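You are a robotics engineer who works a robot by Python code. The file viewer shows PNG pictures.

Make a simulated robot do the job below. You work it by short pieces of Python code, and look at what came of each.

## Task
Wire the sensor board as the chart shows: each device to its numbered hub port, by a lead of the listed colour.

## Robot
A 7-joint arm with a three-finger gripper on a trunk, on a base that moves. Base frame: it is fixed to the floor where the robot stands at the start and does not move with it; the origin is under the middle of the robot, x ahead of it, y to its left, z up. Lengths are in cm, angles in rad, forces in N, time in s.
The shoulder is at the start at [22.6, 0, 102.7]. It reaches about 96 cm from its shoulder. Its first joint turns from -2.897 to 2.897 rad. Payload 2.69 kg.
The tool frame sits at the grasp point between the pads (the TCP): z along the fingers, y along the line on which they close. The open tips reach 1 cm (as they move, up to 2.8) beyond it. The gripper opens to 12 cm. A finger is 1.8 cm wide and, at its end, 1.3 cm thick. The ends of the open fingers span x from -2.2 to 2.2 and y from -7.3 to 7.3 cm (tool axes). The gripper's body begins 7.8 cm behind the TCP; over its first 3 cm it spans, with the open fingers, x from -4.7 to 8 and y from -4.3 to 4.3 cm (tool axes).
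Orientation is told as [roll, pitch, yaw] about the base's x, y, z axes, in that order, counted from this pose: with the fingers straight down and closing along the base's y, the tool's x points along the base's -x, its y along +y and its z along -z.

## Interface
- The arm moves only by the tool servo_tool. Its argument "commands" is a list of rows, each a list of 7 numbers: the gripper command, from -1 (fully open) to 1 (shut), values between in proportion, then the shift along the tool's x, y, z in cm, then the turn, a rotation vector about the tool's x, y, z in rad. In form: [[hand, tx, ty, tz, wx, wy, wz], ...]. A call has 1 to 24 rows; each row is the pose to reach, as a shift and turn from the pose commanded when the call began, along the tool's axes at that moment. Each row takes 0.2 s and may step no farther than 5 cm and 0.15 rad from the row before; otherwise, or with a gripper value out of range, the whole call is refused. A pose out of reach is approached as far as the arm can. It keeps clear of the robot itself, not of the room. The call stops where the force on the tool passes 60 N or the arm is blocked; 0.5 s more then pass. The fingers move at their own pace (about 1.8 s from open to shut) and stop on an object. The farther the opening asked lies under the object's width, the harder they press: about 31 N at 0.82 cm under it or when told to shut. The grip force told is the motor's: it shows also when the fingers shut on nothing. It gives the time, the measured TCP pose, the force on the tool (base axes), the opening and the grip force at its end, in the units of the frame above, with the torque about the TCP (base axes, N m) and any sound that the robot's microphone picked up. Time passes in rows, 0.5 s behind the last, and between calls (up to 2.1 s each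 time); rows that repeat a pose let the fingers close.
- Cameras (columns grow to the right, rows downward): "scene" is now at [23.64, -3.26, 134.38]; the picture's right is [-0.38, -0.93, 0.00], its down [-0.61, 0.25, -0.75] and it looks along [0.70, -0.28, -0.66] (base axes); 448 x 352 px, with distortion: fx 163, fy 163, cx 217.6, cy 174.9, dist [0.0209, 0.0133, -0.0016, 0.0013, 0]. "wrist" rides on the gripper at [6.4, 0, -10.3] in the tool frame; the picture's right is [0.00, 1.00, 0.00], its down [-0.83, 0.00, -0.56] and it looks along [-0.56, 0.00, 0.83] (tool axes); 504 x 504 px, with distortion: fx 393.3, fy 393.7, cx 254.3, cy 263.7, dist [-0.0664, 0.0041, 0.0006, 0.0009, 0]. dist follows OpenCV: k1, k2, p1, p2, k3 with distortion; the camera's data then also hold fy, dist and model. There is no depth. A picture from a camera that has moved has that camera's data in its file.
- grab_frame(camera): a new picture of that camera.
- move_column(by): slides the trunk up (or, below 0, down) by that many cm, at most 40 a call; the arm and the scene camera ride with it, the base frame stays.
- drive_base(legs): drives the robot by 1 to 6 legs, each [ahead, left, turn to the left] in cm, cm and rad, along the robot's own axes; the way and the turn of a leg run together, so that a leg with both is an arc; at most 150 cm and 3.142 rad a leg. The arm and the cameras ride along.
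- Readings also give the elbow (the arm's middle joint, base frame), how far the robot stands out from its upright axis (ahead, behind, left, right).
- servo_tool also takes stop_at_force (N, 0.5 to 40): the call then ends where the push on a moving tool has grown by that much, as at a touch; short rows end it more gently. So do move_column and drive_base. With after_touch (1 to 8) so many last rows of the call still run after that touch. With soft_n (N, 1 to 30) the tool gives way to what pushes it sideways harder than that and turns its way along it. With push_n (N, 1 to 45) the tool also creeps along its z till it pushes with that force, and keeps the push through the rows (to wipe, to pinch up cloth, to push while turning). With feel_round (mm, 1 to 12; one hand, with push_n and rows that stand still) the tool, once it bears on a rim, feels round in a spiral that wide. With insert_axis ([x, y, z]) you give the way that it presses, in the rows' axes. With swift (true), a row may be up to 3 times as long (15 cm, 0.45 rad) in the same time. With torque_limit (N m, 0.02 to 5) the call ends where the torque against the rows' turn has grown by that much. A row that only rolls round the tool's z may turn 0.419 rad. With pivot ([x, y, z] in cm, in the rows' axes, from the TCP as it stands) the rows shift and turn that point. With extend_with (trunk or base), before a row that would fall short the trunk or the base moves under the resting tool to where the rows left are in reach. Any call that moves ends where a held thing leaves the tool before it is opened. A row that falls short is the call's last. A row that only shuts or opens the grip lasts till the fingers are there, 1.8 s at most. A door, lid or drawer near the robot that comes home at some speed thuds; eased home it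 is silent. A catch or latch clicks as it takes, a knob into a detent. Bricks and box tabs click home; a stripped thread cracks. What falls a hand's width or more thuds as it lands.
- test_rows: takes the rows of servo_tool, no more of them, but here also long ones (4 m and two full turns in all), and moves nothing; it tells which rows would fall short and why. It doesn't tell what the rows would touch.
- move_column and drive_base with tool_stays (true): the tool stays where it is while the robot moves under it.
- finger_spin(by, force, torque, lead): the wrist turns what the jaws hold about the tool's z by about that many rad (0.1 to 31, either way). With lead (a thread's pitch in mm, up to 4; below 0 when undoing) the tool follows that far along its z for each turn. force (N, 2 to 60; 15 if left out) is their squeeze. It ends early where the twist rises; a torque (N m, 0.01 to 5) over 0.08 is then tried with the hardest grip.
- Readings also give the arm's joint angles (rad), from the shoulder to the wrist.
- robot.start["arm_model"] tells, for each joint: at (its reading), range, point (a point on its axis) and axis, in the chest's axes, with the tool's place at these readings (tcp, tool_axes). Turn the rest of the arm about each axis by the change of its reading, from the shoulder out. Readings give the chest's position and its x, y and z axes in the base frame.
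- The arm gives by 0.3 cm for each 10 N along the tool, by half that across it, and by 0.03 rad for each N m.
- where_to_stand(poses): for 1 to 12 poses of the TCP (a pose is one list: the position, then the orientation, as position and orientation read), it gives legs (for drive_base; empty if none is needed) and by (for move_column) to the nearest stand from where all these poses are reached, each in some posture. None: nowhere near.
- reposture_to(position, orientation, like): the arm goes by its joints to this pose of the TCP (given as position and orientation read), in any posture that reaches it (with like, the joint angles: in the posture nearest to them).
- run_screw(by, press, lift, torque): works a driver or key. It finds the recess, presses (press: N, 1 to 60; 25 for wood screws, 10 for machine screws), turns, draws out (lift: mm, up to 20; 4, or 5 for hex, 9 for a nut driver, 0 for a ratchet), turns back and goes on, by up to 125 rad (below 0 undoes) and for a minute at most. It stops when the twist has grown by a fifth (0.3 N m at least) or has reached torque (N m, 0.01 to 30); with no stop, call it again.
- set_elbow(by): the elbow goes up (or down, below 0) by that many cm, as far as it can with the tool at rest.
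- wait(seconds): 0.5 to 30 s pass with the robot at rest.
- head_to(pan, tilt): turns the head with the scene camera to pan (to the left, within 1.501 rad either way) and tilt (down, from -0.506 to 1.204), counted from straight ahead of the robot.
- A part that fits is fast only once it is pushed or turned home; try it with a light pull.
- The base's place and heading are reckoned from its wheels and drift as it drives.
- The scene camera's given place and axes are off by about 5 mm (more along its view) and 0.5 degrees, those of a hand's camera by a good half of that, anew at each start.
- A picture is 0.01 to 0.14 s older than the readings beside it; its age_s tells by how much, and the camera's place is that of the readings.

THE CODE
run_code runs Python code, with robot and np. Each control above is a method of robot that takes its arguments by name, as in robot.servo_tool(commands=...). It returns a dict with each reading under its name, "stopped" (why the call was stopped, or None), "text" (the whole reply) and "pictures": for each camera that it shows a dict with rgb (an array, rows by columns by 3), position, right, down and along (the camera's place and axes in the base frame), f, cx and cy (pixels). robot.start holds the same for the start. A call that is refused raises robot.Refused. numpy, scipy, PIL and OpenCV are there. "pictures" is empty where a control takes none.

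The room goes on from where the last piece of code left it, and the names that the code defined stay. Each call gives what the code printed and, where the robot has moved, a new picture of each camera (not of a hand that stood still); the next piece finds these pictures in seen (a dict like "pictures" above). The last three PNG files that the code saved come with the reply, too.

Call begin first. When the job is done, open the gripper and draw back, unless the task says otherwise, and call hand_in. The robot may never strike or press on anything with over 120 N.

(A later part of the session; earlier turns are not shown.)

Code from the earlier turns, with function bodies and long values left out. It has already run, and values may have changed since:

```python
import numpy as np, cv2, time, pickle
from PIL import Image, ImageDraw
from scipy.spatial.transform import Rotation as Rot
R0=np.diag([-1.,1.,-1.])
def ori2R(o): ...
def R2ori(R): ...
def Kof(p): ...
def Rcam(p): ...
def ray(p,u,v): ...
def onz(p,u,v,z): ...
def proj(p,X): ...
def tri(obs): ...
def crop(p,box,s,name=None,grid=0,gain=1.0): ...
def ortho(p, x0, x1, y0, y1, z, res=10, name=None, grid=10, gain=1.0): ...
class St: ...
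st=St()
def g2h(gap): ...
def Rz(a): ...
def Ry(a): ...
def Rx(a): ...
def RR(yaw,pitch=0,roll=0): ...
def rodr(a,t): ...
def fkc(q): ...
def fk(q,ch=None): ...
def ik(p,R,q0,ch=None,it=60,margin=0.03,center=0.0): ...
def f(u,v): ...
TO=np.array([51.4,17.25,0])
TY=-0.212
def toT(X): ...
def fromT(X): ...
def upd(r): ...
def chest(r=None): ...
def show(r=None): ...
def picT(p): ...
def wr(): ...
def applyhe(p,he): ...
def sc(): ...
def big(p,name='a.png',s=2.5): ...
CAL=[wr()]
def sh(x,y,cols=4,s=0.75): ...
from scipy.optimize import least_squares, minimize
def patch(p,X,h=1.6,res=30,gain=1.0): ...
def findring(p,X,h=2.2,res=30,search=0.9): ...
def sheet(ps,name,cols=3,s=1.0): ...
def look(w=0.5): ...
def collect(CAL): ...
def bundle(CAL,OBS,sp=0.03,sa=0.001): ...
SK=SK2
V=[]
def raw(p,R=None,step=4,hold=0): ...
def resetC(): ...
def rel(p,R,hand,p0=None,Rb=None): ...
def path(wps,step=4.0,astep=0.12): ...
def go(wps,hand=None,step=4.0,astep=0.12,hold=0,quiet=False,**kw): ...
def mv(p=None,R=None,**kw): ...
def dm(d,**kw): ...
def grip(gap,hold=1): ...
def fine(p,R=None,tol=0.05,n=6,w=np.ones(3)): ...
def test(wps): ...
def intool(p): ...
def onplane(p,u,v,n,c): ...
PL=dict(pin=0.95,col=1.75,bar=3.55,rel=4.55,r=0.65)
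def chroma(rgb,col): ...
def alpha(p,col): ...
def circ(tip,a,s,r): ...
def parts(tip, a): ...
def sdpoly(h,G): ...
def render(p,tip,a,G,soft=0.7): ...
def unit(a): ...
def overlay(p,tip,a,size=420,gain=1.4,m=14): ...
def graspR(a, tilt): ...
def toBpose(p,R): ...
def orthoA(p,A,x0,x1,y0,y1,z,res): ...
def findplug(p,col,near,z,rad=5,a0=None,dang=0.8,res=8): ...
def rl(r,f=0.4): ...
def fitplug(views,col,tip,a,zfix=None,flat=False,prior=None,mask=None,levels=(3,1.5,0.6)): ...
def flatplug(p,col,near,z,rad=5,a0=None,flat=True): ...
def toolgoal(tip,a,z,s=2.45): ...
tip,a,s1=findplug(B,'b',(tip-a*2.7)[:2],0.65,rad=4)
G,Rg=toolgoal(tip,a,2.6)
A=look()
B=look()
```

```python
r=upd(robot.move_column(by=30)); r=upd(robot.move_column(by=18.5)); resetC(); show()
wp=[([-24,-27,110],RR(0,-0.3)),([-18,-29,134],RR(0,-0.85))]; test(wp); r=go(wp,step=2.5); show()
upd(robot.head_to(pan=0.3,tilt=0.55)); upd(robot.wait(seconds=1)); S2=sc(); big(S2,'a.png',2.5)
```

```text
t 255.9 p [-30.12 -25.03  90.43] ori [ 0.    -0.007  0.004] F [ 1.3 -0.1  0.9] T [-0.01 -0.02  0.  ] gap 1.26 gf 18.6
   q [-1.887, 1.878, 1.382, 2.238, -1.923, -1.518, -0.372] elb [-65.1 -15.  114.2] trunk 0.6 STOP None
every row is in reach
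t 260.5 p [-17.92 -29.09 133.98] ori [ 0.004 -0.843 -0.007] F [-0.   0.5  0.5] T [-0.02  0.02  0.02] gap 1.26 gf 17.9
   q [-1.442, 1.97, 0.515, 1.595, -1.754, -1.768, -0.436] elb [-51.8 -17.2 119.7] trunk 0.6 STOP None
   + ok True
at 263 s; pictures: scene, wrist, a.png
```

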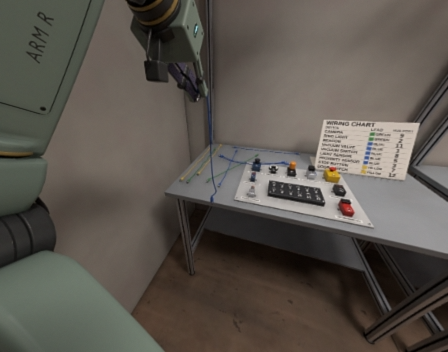

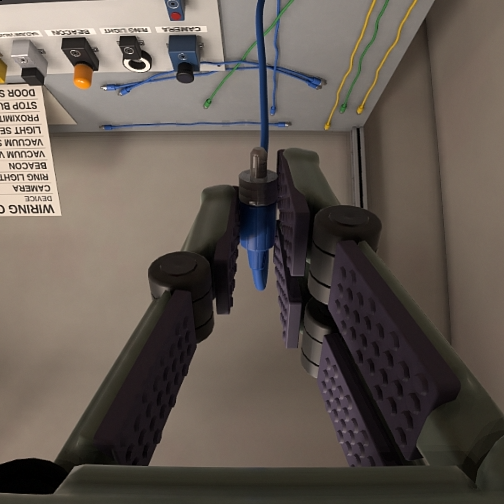

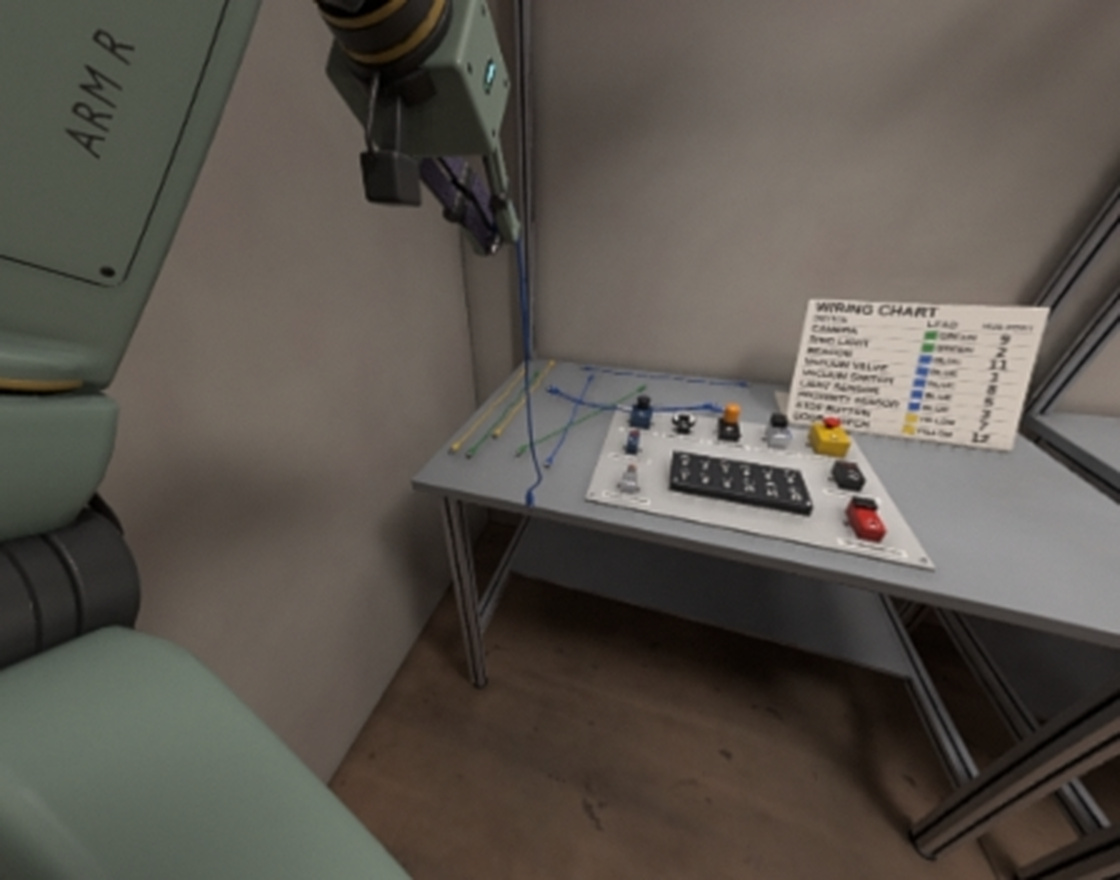

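```python
r=upd(robot.drive_base(legs=[[36,0,0]])); resetC(); show(); print(chest()[0])
wp=[([31,-30.5,133],RR(0,-0.8)),([30,-30.5,122],RR(0,-0.6)),([20,-30.5,108],RR(0,-0.3)),([10,-30.5,96],RR(0,0)),([6,-30.5,90],RR(0,0))]
test(wp); r=go(wp,step=2); show(); A=look()
upd(robot.head_to(pan=0.2,tilt=0.75)); S2=sc(); crop(S2,(100,80,300,260),5,'a.png')
```

```text
t 265.4 p [ 17.9  -28.47 134.07] ori [ 0.004 -0.844  0.003] F [-0.4  0.9  0.5] T [-0.01  0.02  0.  ] gap 1.26 gf 17.5
   q [-1.443, 1.969, 0.517, 1.597, -1.754, -1.766, -0.438] elb [-16.3 -16.9 119.9] trunk 0.7 STOP None
[-31.666 -48.489 102.94 ]
every row is in reach
t 273.5 p [  6.05 -30.43  90.  ] ori [ 0.001 -0.002 -0.002] F [-0.9  0.5 -0.4] T [-0.01 -0.   -0.02] gap 1.26 gf 18.4
   q [-1.763, 1.71, 1.293, 2.346, -1.866, -1.665, -0.604] elb [-25.5 -12.8 109.1] trunk 0.7 STOP None
   + ok True
at 275 s; pictures: scene, wrist, a.png
```

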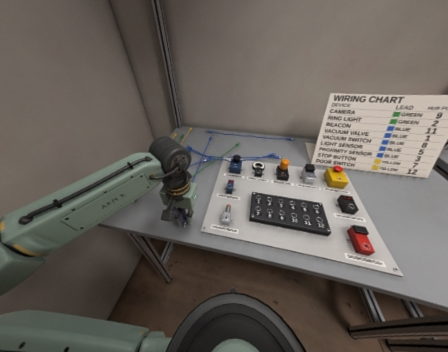

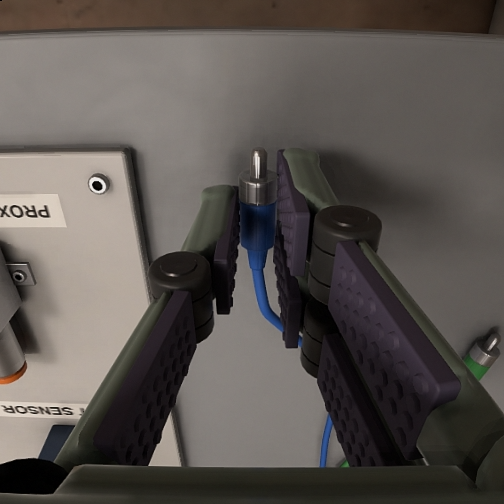

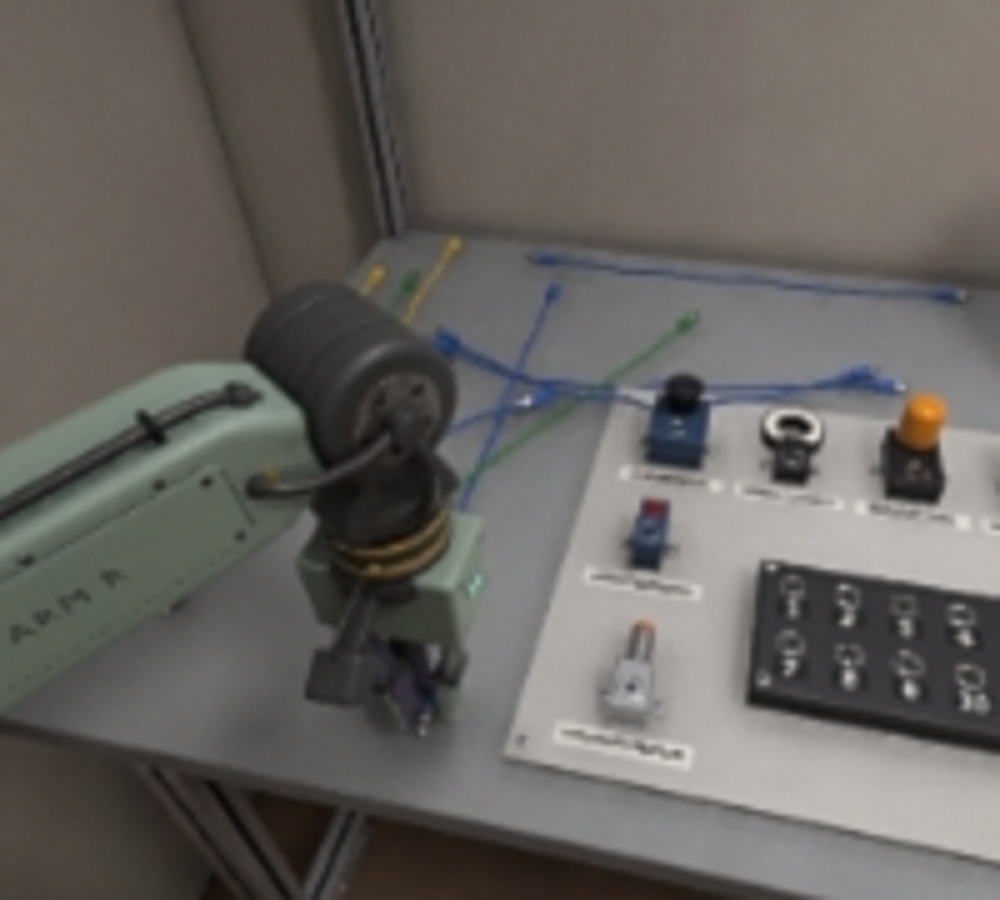

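```python
PL.update(pin=0.95,col=1.75,bar=3.55,rel=4.55,r=0.625)
print('check',fitplug([V[3]],'b',[7.5,-29.65,85.8],[-1,0.08,0],levels=(1.5,0.6)))
def inhand(p,col,tip,a,prior=None,levels=(3,1.5,0.6)):
    return fitplug([intool(p)],col,tip,a,prior=prior,levels=levels)
r=mv([7.5,-30.5,88.6]); r=dm([0,0,-1.3],step=0.1,stop_at_force=3,quiet=True); show(); zt=st.p[2]
grip(1.8); A=look()
tip,a,e=fitplug([A],'b',st.p+st.R@[2.45,0,1.9],st.R[:,0],zfix=zt-1.9,flat=True); print(tip,a,e,st.R.T@(tip-st.p))
print('free',inhand(A,'b',[2.45,0,1.9],[1,0,0]))
sheet([overlay(A,tip,a)],'a.png',1)
```

```text
check (array([  7.545, -29.664,  84.412]), array([-0.994,  0.082, -0.074]), 0.004125046505602083)
t 278.6 p [  7.54 -30.48  87.81] ori [ 0.001 -0.002 -0.002] F [ 0.9 -0.9  0.7] T [ 0.   -0.01 -0.05] gap 1.26 gf 18.2
   q [-1.717, 1.688, 1.36, 2.323, -1.801, -1.642, -0.613] elb [-23.8 -12.8 108. ] trunk 0.6 STOP stopped in row 10: the force on the tool changed by as much as was asked; the commanded pose now lies on the row's line, as far along as the tool got
   + stopped in row 10 the force on the tool changed by as much as was asked; the commanded pose now lies on the row's line, as far along as the tool got
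   + ok False
[  4.89  -31.093  85.929] [-0.99  -0.142  0.012] 0.008678137277081869 [ 2.5   -0.673  1.845]
free (array([ 2.472, -0.678,  1.87 ]), array([ 0.989, -0.143, -0.041]), 0.005204589147206083)
at 280 s; pictures: scene, wrist, a.png
```

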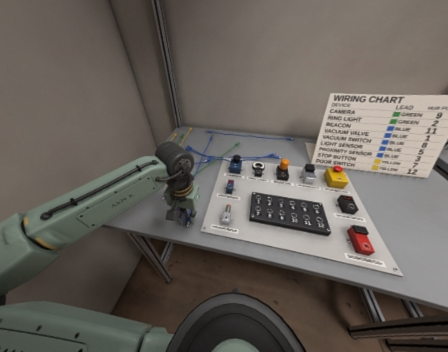

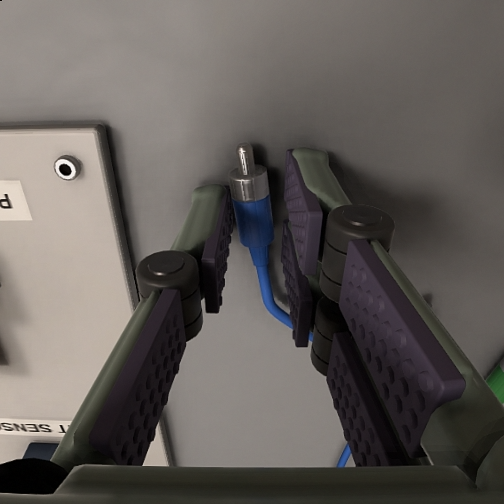

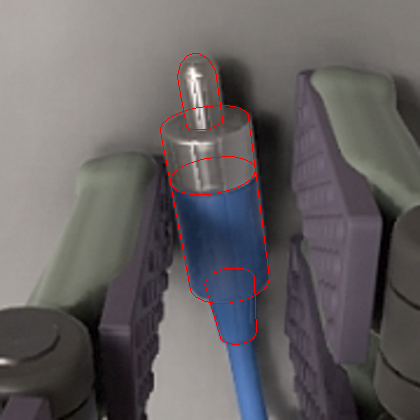

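```python
lib10=r'''
def inhand(p,col,tip,a,prior=None,levels=(3,1.5,0.6)):
    return fitplug([intool(p)],col,tip,a,prior=prior,levels=levels)
def rings(p,keys=None,search=0.9,thr=0.7):
    out={}
    for k in keys or SK:
        X0=SK[k]+st.off
        if ((X0-p['position'])@p['along'])<3: continue
        uv=proj(p,X0)[0]
        if not(8<uv[0]<496 and 8<uv[1]<455): continue
        X,s=findring(p,X0,h=search+1.3,search=search)
        if s>thr: out[k]=(X,s)
    return out
st.off=np.zeros(3)
def register(ps,search=0.9,apply=True,keys=None,fitz=True):
    global TO,TY
    O=[(p,k,proj(p,X)[0]) for p in ps for k,(X,s) in rings(p,keys,search).items()]
    if len(O)<2: print('too few rings',len(O)); return None
    c=np.mean([SK[k] for _,k,_ in O],0)
    def res(x): return np.concatenate([(proj(p,Rz(x[3])@(SK[k]-c)+c+x[:3])[0]-uv) for p,k,uv in O]+[[x[2]*(2 if fitz else 100),x[3]*40]])
    o=least_squares(res,np.r_[st.off,0],loss='soft_l1',f_scale=0.5); x=o.x
    print('register: n',len(O),'shift',x[:3],'yaw',round(x[3],4),'med px',np.median(np.abs(o.fun)).round(2),'max',np.abs(o.fun).max().round(1))
    if apply:
        Cb=fromT(st.Cp);CRb=Rz(TY)@st.CR
        TO=fromT(c+x[:3]-Rz(x[3])@c); TY=TY+x[3]
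        st.Cp=toT(Cb);st.CR=Rz(-TY)@CRb; upd(st.r); st.off=np.zeros(3)
    return x
'''
open('lib10.py','w').write(lib10); exec(lib10)
mv(st.Cp+[0.45,-0.15,0.03],hold=1); show()
grip(0.75,hold=2); show()
dm([0,0,4],step=2); A=look(); H=inhand(A,'b',[2.8,0,1.9],[1,0,0]); print(H)
r=go([([12,-38,99],RR(0)),([15,-56,101],RR(0,0.1))],step=2.5); B=look()
register([B],search=1.6,apply=False)
sheet([overlay(intool(A),*H[:2],504),B],'a.png',2)
```

```text
t 280.9 p [  7.9  -30.73  87.87] ori [ 0.001  0.    -0.002] F [-0.1 -0.  -0.9] T [ 0.    0.03 -0.01] gap 1.82 gf 0.0
   q [-1.702, 1.689, 1.36, 2.314, -1.801, -1.642, -0.621] elb [-23.2 -12.7 108. ] trunk 0.6 STOP None
   + ok True
t 282.3 p [  7.9  -30.73  87.87] ori [ 0.001 -0.002 -0.002] F [ 0.9  0.5 -0.1] T [0.02 0.   0.  ] gap 1.33 gf 16.3
   q [-1.702, 1.689, 1.36, 2.314, -1.801, -1.642, -0.621] elb [-23.1 -12.4 107.8] trunk 0.6 STOP None
   + mean force [-0.11, 0.15, 0.02]
   + ok True
(array([ 3.274, -0.155,  1.764]), array([ 0.996, -0.048, -0.07 ]), 0.018965581311183175)
register: n 10 shift [ 0.283 -0.253  0.019] yaw -0.0029 med px 0.03 max 0.1
at 288 s; pictures: scene, wrist, a.png
```

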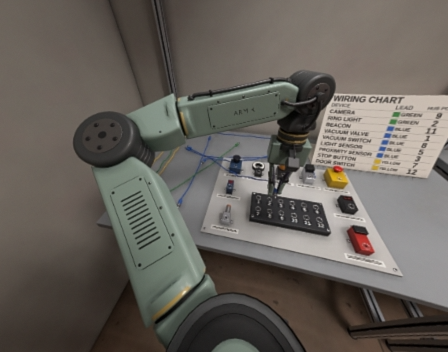

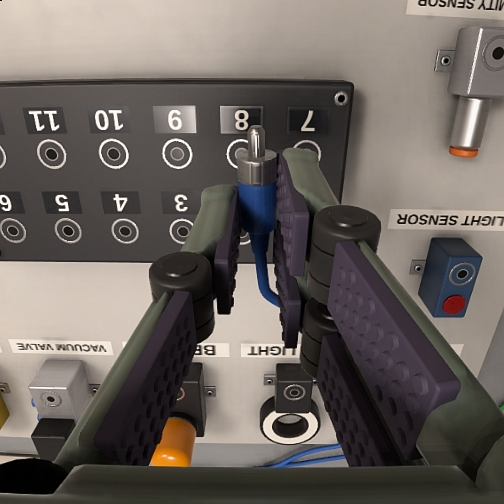

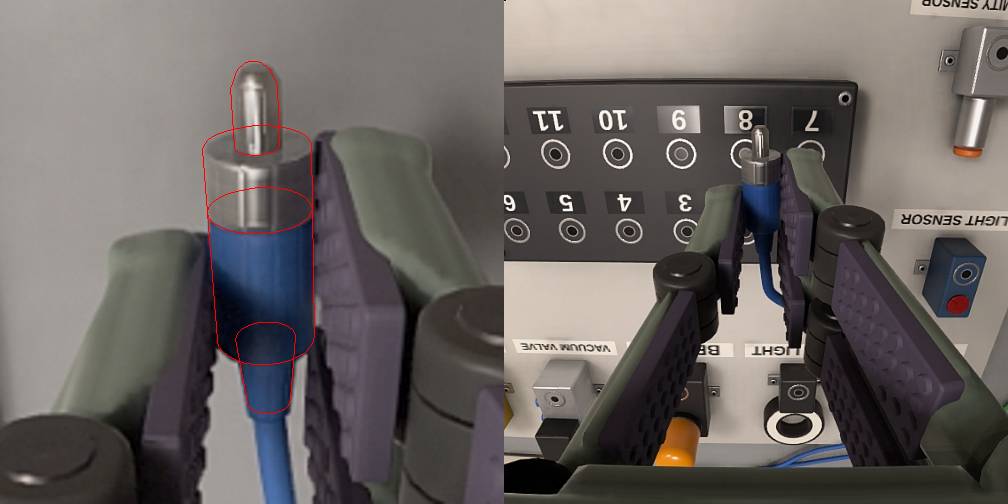

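```python
register([B],search=1.6)
def oz(p,k,name=None):
    X=SK[k]; return ortho(p,round(X[0])-4,round(X[0])+8,round(X[1])-5,round(X[1])+5,X[2],36,grid=1,gain=1.3)
SK['prox']=np.array([9.04,-42.785,88.70])
sheet([oz(CAL[9],'light'),oz(CAL[0],'vsw'),oz(CAL[9],'camera'),oz(CAL[8],'prox'),oz(CAL[10],'stop'),oz(CAL[10],'valve'),oz(CAL[0],'door'),oz(CAL[2],'p1')],'a.png',4)
```

```text
register: n 10 shift [ 0.283 -0.253  0.019] yaw -0.0029 med px 0.03 max 0.1
at 288 s; pictures: a.png
```

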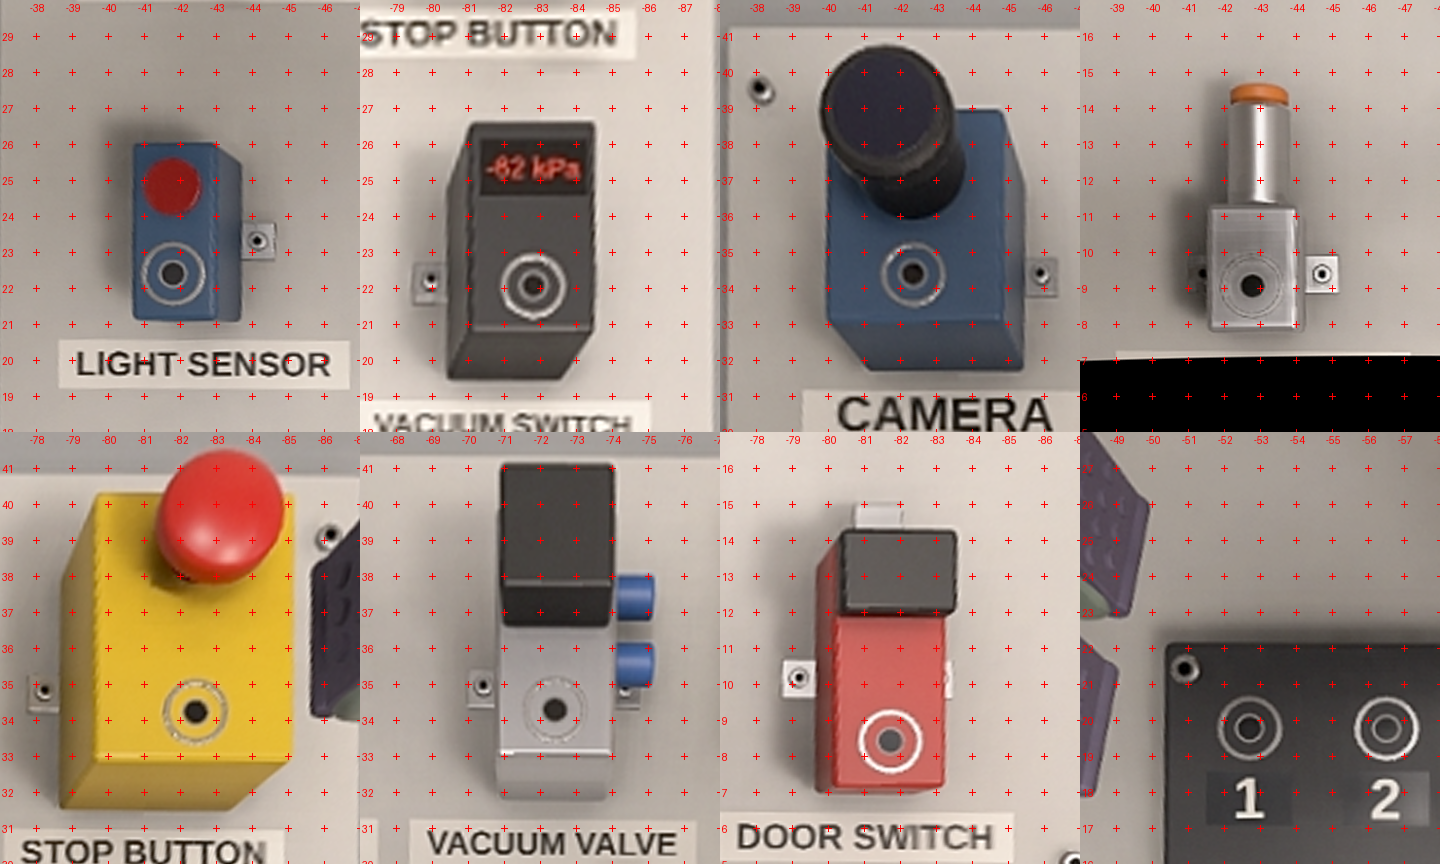

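```python
def pivpose(wall,phi,th,c,Rr,back=0.0,up=0.0,d=0.4):
    # wall: (point on the top edge, yaw); pin heads along Rz(yaw)@(-1,0,0)
    P,yaw=wall; n=Rz(yaw)@np.array([1.,0,0]); Z=np.array([0,0,1.])
    Hc=np.array(P)+n*(0.275+back)+Z*(up-d); piv=Hc+Rr*(n*np.cos(phi)+Z*np.sin(phi))
    R=Rz(yaw)@Ry(-th)@R0; return piv-R@np.array(c),R
WL=(np.array([26.05,-41.85,89.155]),0.0)
c=[0.6,0,1.85]; Rr=2.38; q45=np.pi/4
wp=[([20,-44,100],RR(0,-0.2)),pivpose(WL,q45,q45,c,Rr,0.8,4),pivpose(WL,q45,q45,c,Rr,0.8,1.5)]
test(wp+[pivpose(WL,q45,q45,c,Rr),pivpose(WL,2*q45,0,c,Rr)])
r=go(wp,step=1.5); show(); A=look()
def marks(p,pts,box=(130,40,390,300),s=3):
    im=crop(p,box,s,gain=1.3); d=ImageDraw.Draw(im)
    for uv in proj(p,pts):
        x,y=(uv-box[:2]+.5)*s; d.ellipse([x-3,y-3,x+3,y+3],outline=(255,0,0))
    return im
marks(A,[[26.05,-40.65,89.155],[26.05,-43,89.155],SK['light']]).save('a.png')
S2=sc(); crop(S2,(140,110,290,250),6,'b.png')
```

```text
every row is in reach
t 291.9 p [ 27.7  -42.12  93.63] ori [-0.006 -0.786  0.003] F [-0.2 -0.   1.2] T [-0.03  0.01  0.01] gap 1.33 gf 16.4
   q [-1.349, 1.639, 1.37, 2.344, -1.086, -1.248, -1.082] elb [-11.  -13.7 106.4] trunk 0.6 STOP None
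   + ok True
at 292 s; pictures: scene, wrist, a.png, b.png
```

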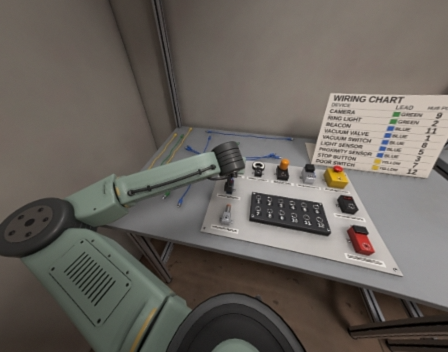

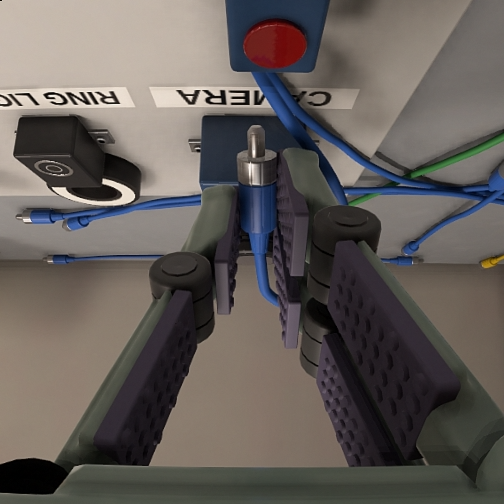

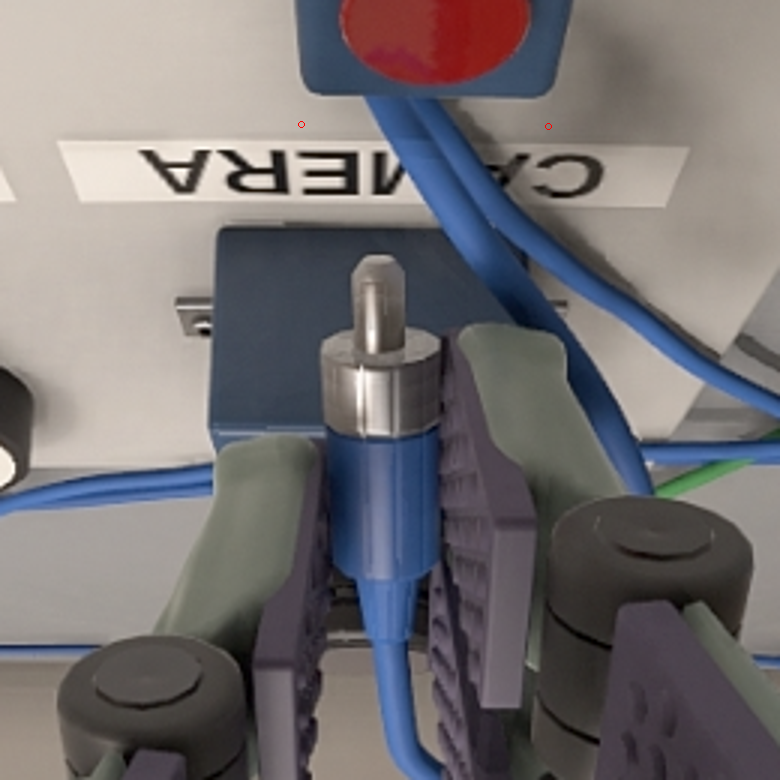

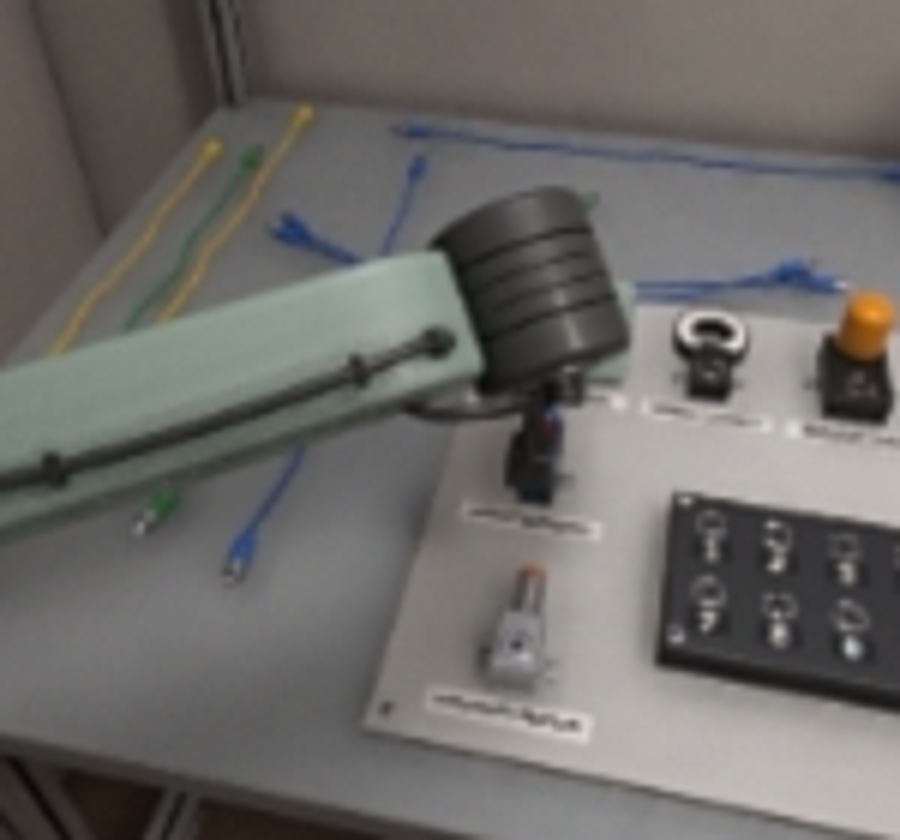

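```python
print(onplane(A,130+430/3,40+96/3,[1,0,0],26.05))
WL=(np.array([26.05,-41.85,88.9]),0.0)
G,Rg=pivpose(WL,q45,q45,c,Rr,0.5); r=mv(G,Rg,step=0.3,stop_at_force=4); print(fine(G,tol=0.07)); 
seq=[look()]; Hs=(np.array([3.25,-0.15,1.8]),np.array([1.,0,0]))
for f_ in (0.25,0.5):
    G,Rg=pivpose(WL,q45*(1+f_),q45*(1-f_),c,Rr); r=mv(G,Rg,step=0.15,astep=0.03,stop_at_force=15); seq.append(look()); show()
    an=f_*np.pi/2; ag=np.array([np.cos(an),0,np.sin(an)]); Hs=inhand(seq[-1],'b',np.array(c)+ag*2.65,ag); print(f_,Hs,np.degrees(np.arctan2(Hs[1][2],Hs[1][0])))
sheet([crop(p,(150,60,370,300),2.5,None,0,1.3) for p in seq],'a.png',3)
```

```text
[ 26.05  -41.764  88.847]
[-0.027 -0.029  0.034]
t 299.2 p [ 27.18 -41.71  92.38] ori [-0.002 -0.594 -0.   ] F [ 7.  -1.6  0.3] T [-0.04 -0.22  0.03] gap 1.28 gf 16.6
   q [-1.299, 1.681, 1.358, 2.243, -1.3, -1.325, -0.993] elb [ -9.4 -14.7 107.6] trunk 0.6 STOP None
   + mean force [6.4, -2.8, 1.39]
0.25 (array([ 2.744, -0.303,  2.821]), array([ 0.924, -0.065,  0.378]), 0.0907696894348671) 22.247137971768105
t 301.5 p [ 27.07 -41.88  92.65] ori [-0.003 -0.395 -0.005] F [ 5.9 -0.   1.2] T [ 0.01 -0.21  0.  ] gap 1.28 gf 17.3
   q [-1.218, 1.733, 1.346, 2.096, -1.518, -1.428, -0.899] elb [ -7.  -16.1 109.7] trunk 0.6 STOP None
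   + mean force [5.73, -0.63, 1.04]
0.5 (array([ 2.331, -0.107,  3.056]), array([ 0.684, -0.046,  0.728]), 0.1143509019713785) 46.81196129856177
at 302 s; pictures: scene, wrist, a.png
```

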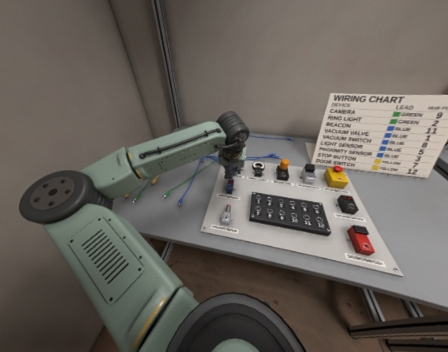

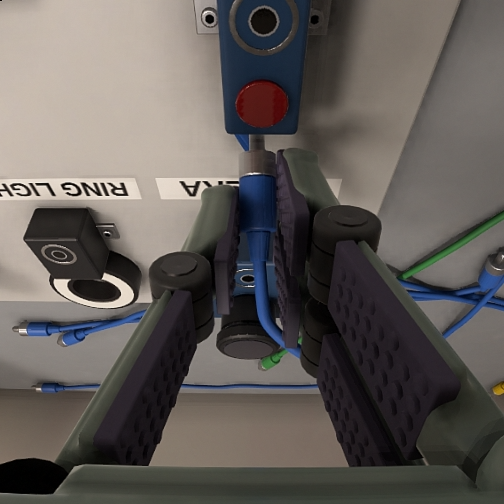

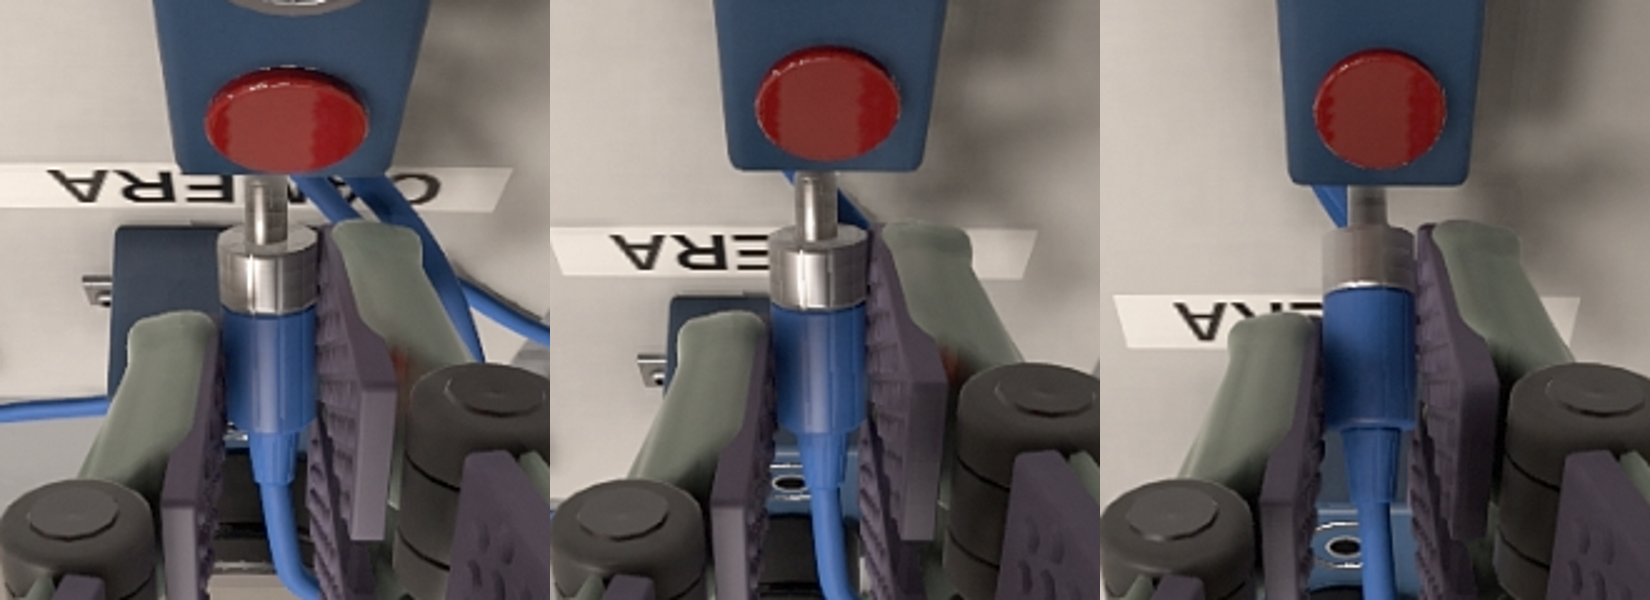

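```python
seq=[]
for f_ in (0.75,1.0):
    G,Rg=pivpose(WL,q45*(1+f_),q45*(1-f_),c,Rr); r=mv(G,Rg,step=0.15,astep=0.03,stop_at_force=15); seq.append(look()); show()
dm([0.5,0,0.3]); dm([0,0,2]); mv([24,-47,96],step=2); A=look(); show()
an=1.4; ag=np.array([np.cos(an),0,np.sin(an)]); Hs=inhand(A,'b',np.array(c)+ag*2.65,ag); print(Hs,np.degrees(np.arctan2(Hs[1][2],Hs[1][0])))
sheet([crop(p,(150,60,370,300),2.5,None,0,1.3).resize((550,550)) for p in seq]+[overlay(intool(A),*Hs[:2],550)],'a.png',3)
```

```text
t 303.9 p [ 27.17 -41.84  92.87] ori [ 0.    -0.201 -0.003] F [5.1 1.3 1.1] T [ 0.03 -0.27  0.  ] gap 1.28 gf 17.3
   q [-1.122, 1.759, 1.36, 1.937, -1.674, -1.559, -0.827] elb [ -3.7 -17.8 110.7] trunk 0.6 STOP None
   + mean force [5.94, -1.14, 0.21]
t 306.3 p [ 27.08 -41.88  92.81] ori [-0.004 -0.009 -0.   ] F [ 5.6 -0.1  1.3] T [ 0.02 -0.21 -0.01] gap 1.31 gf 16.8
   q [-1.03, 1.778, 1.401, 1.775, -1.806, -1.682, -0.764] elb [ -1.3 -19.3 110.9] trunk 0.6 STOP None
   + mean force [5.53, -1.74, 1.38]
t 309.3 p [ 23.85 -46.89  95.86] ori [-0.002 -0.001 -0.001] F [-0.2  0.4  0.5] T [-0.01 -0.    0.03] gap 1.31 gf 16.2
   q [-0.99, 1.833, 1.333, 1.859, -1.894, -1.714, -0.913] elb [ -0.6 -21.  113. ] trunk 0.6 STOP None
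   + mean force [0.05, 0.38, -0.48]
(array([ 0.688, -0.018,  5.031]), array([0.061, 0.009, 0.998]), 0.056487871514490924) 86.49056318806528
at 309 s; pictures: scene, wrist, a.png
```

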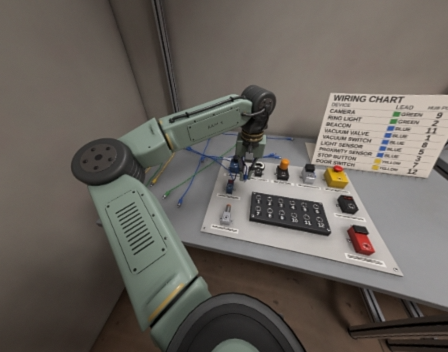

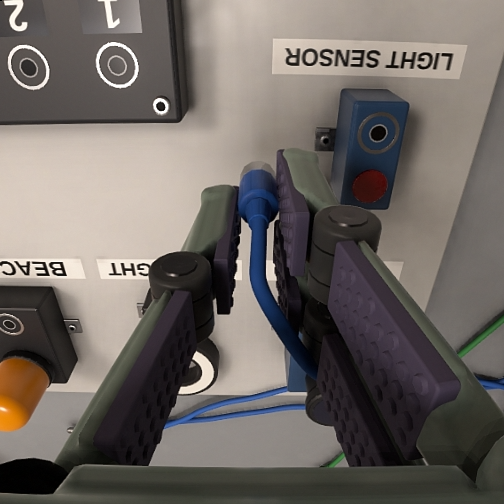

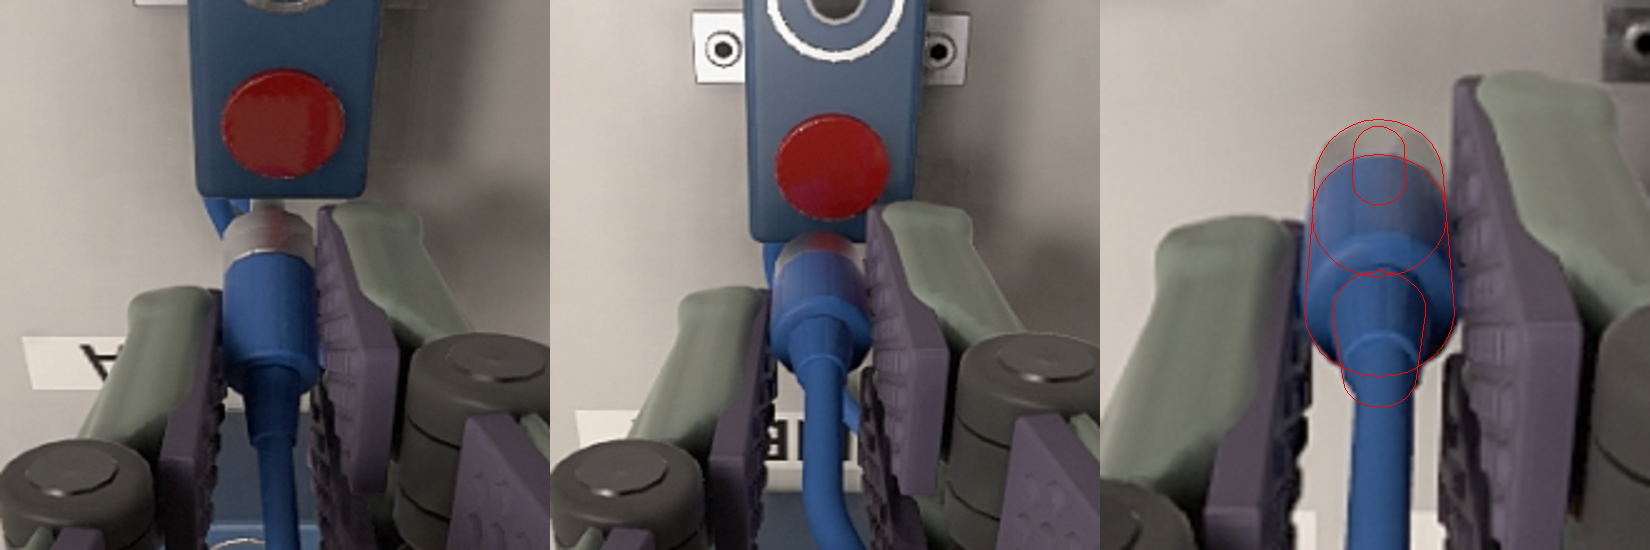

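```python
def Rins(a,yaw):
    # tool orientation that makes in-hand axis a point straight down
    R=Rz(yaw)@R0; w=R@unit(a); ax=np.cross(w,[0,0,-1.]); s=np.linalg.norm(ax)
    return Rot.from_rotvec(ax/max(s,1e-9)*np.arctan2(s,-w[2])).as_matrix()@R
tip=np.array([0.85,0,4.7]); a=unit([0.12,0,1]); Rg=Rins(a,0); print(R2ori(Rg))
X=np.array([19.82,-54.7,88.35]); G=X-Rg@tip
mv(G+[0,0,1.2],Rg,step=2); print(fine(G+[0,0,1.2],tol=0.1)); A=look(); register([A],apply=False)
r=dm([0,0,-2.0],step=0.08,stop_at_force=2,quiet=True); show(); B=look(); show()
print('drop',st.p[2]-88.35)
sheet([A,B],'a.png',2,1.4)
```

```text
[ 0.    -0.119  0.   ]
[ 0.07  -0.039  0.076]
register: n 3 shift [-0.073 -0.055  0.03 ] yaw 0.0001 med px 0.01 max 0.1
t 320.7 p [ 19.94 -54.59  92.64] ori [-0.007 -0.113 -0.   ] F [0.1 0.1 0.1] T [-0.   -0.04  0.02] gap 1.31 gf 16.4
   q [-0.932, 1.833, 1.354, 2.107, -1.803, -1.571, -1.199] elb [  1.  -22.2 113.2] trunk 0.4 STOP stopped in row 4: the force on the tool changed by as much as was asked; the commanded pose now lies on the row's line, as far along as the tool got
   + stopped in row 4 the force on the tool changed by as much as was asked; the commanded pose now lies on the row's line, as far along as the tool got
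   + ok False
t 321.2 p [ 19.95 -54.6   92.63] ori [-0.007 -0.113 -0.   ] F [ 0.7 -0.6  0.3] T [ 0.02 -0.02  0.  ] gap 1.31 gf 17.1
   q [-0.932, 1.831, 1.354, 2.107, -1.803, -1.571, -1.199] elb [  1.  -22.2 113.2] trunk 0.4 STOP None
   + mean force [0.22, -0.25, 0.64]
drop 4.281371789143293
at 321 s; pictures: scene, wrist, a.png
```

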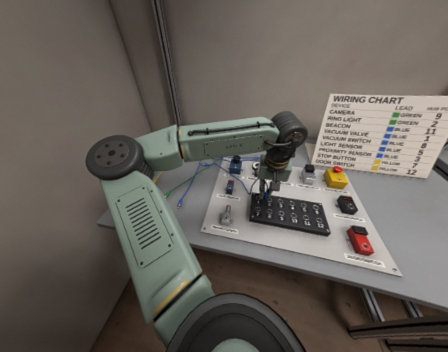

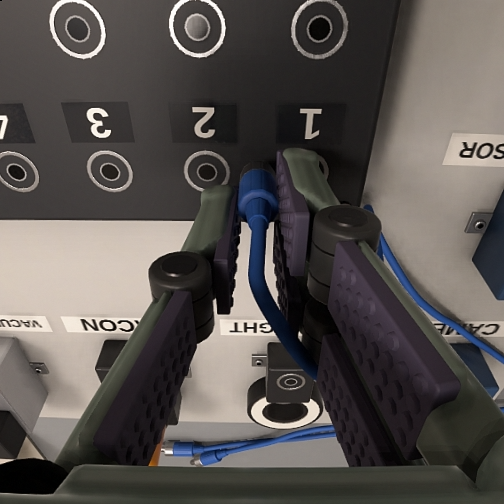

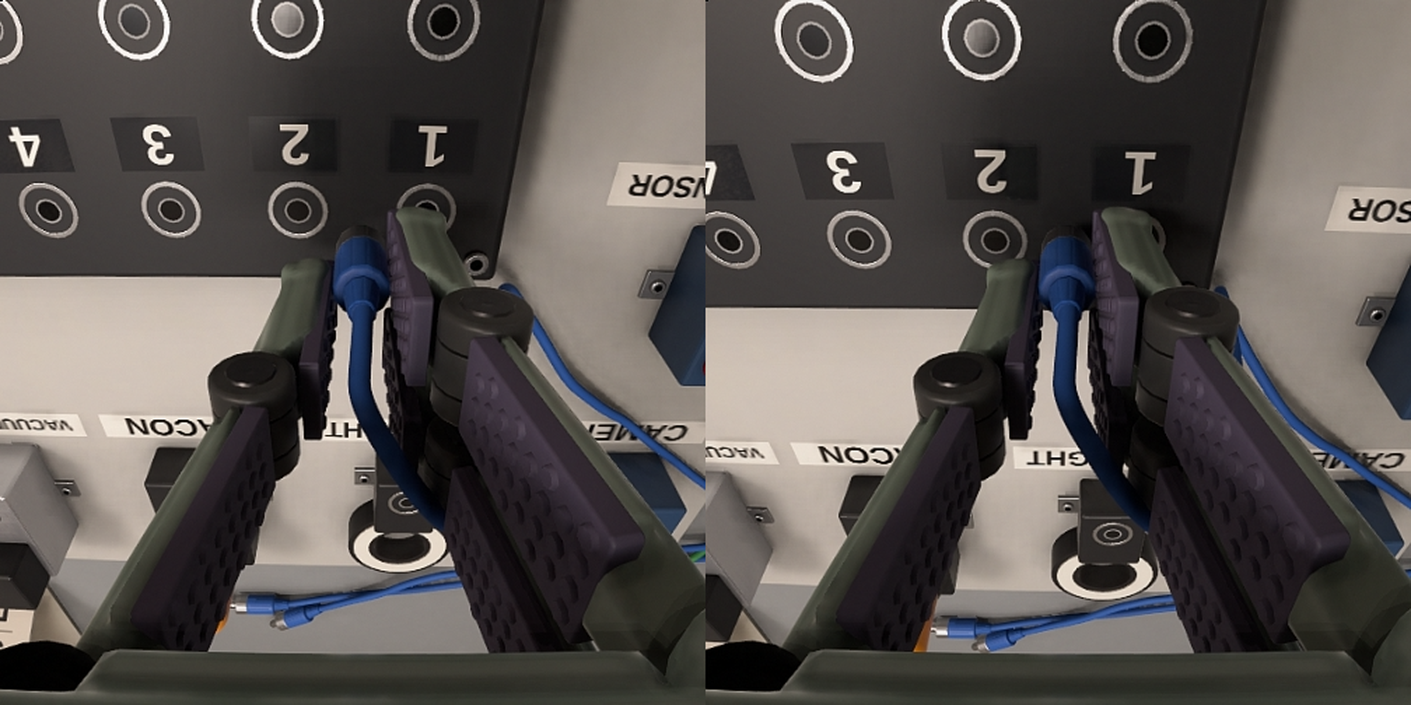

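```python
dn=B['tR'].T@np.array([0,0,-1.]); drop=B['tp'][2]-88.35+0.02
for p in (A,B):
    Hs=inhand(p,'b',[0.9,0,4.25],[0.12,0,1],prior=lambda t,a:[(t@dn-drop)*100],levels=(1.5,0.6)); print(Hs,np.degrees(np.arctan2(Hs[1][2],Hs[1][0])))
dm([0,0,1.0]); 
sheet([overlay(intool(B),*Hs[:2],600,gain=1.8),crop(B,(215,140,300,250),600/110,gain=1.8).crop((0,0,600,600))],'a.png',2)
```

```text
(array([ 0.876, -0.062,  4.232]), array([0.049, 0.019, 0.999]), 0.06643105250840337) 87.18286433527537
(array([0.913, 0.042, 4.226]), array([0.061, 0.022, 0.998]), 0.0685172776169282) 86.47370360316248
at 322 s; pictures: scene, wrist, a.png
```

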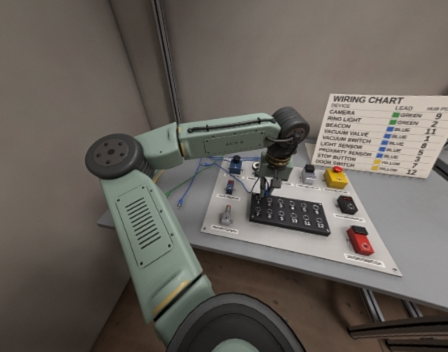

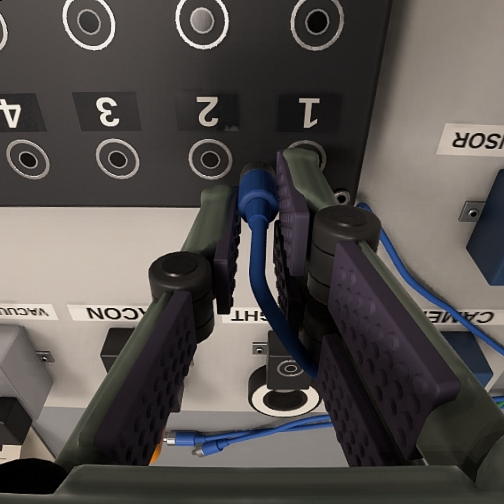

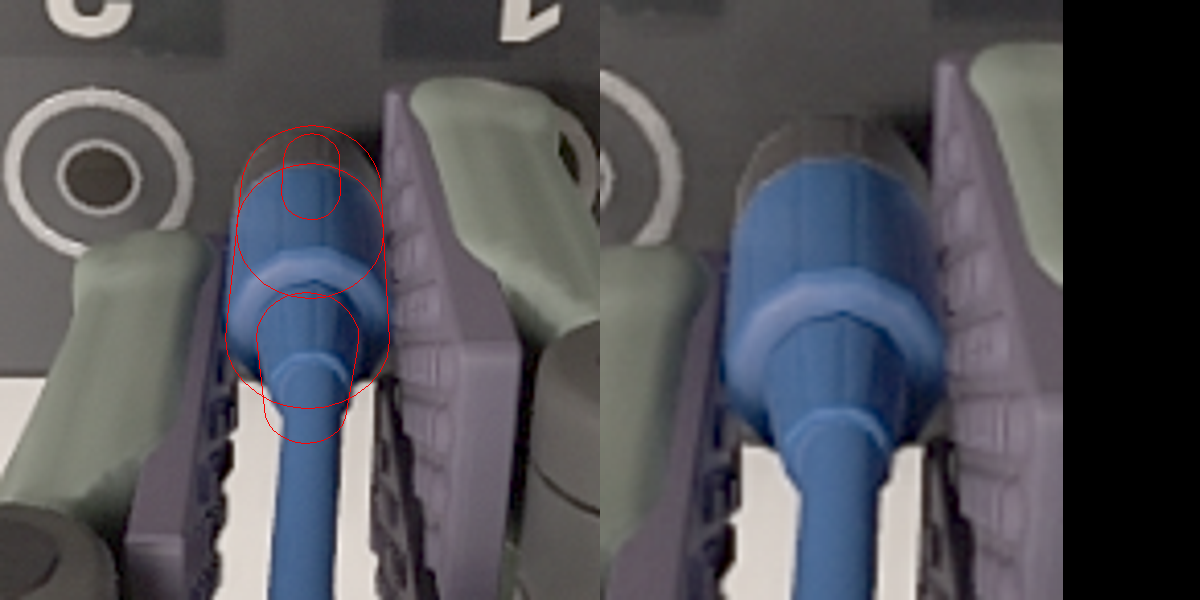

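```python
tip=np.array([0.82,-0.02,4.24]); a=unit([0.03,0,1]); Rg=Rins(a,0)
X=SK['p1']+[-0.07,-0.05,0]; G=X-Rg@tip
mv(G+[0,0,1.0],Rg); mv(G+[0,0,0.4],step=0.2); print(fine(G+[0,0,0.4],tol=0.04,w=np.array([1,1,0.3]))); A=look(); register([A],apply=False)
def tipw(): return st.p+st.R@tip
print(tipw()-SK['p1'])
for i in range(8):
    r=dm([0,0,-0.2],step=0.1,stop_at_force=4,quiet=True,hold=2); print((tipw()-SK['p1']).round(2),st.F.round(1),r['stopped'] is not None)
    if r['stopped']: break
B=look(); show()
sheet([crop(p,(170,80,350,260),3.5,None,0,1.6) for p in (A,B)],'a.png',2)
```

```text
[-0.006 -0.159  0.06 ]
register: n 3 shift [-0.094  0.03   0.068] yaw 0.0006 med px 0.03 max 0.1
[-0.023  0.124  0.334]
[0.02 0.21 0.1 ] [-0.2  0.2  0.1] False
[ 0.05  0.   -0.09] [ 1.3 -2.2  1.4] False
[-0.06  0.14 -0.21] [-0.1 -1.1  2.9] False
[-0.13  0.03 -0.39] [-1.1 -2.7  5.2] False
[-0.03  0.04 -0.39] [-2.  -0.   6.8] False
[-0.09 -0.05 -0.44] [ 0.1 -0.7  8.8] False
[-0.03  0.2  -0.57] [ 0.4 -2.5 10.1] False
   SOUND heard snap
[ 0.01  0.01 -0.9 ] [ 1.1 -2.6  8.5] False
t 336.3 p [ 20.49 -52.77  91.72] ori [-0.    -0.04   0.004] F [ 1.3 -2.5  8.3] T [-0.11  0.01  0.01] gap 1.31 gf 16.6
   q [-0.941, 1.808, 1.384, 2.049, -1.833, -1.607, -1.126] elb [  0.9 -21.9 112.3] trunk 0.4 STOP None
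   + mean force [0.42, -3.39, 8.5]
at 336 s; pictures: scene, wrist, a.png
```

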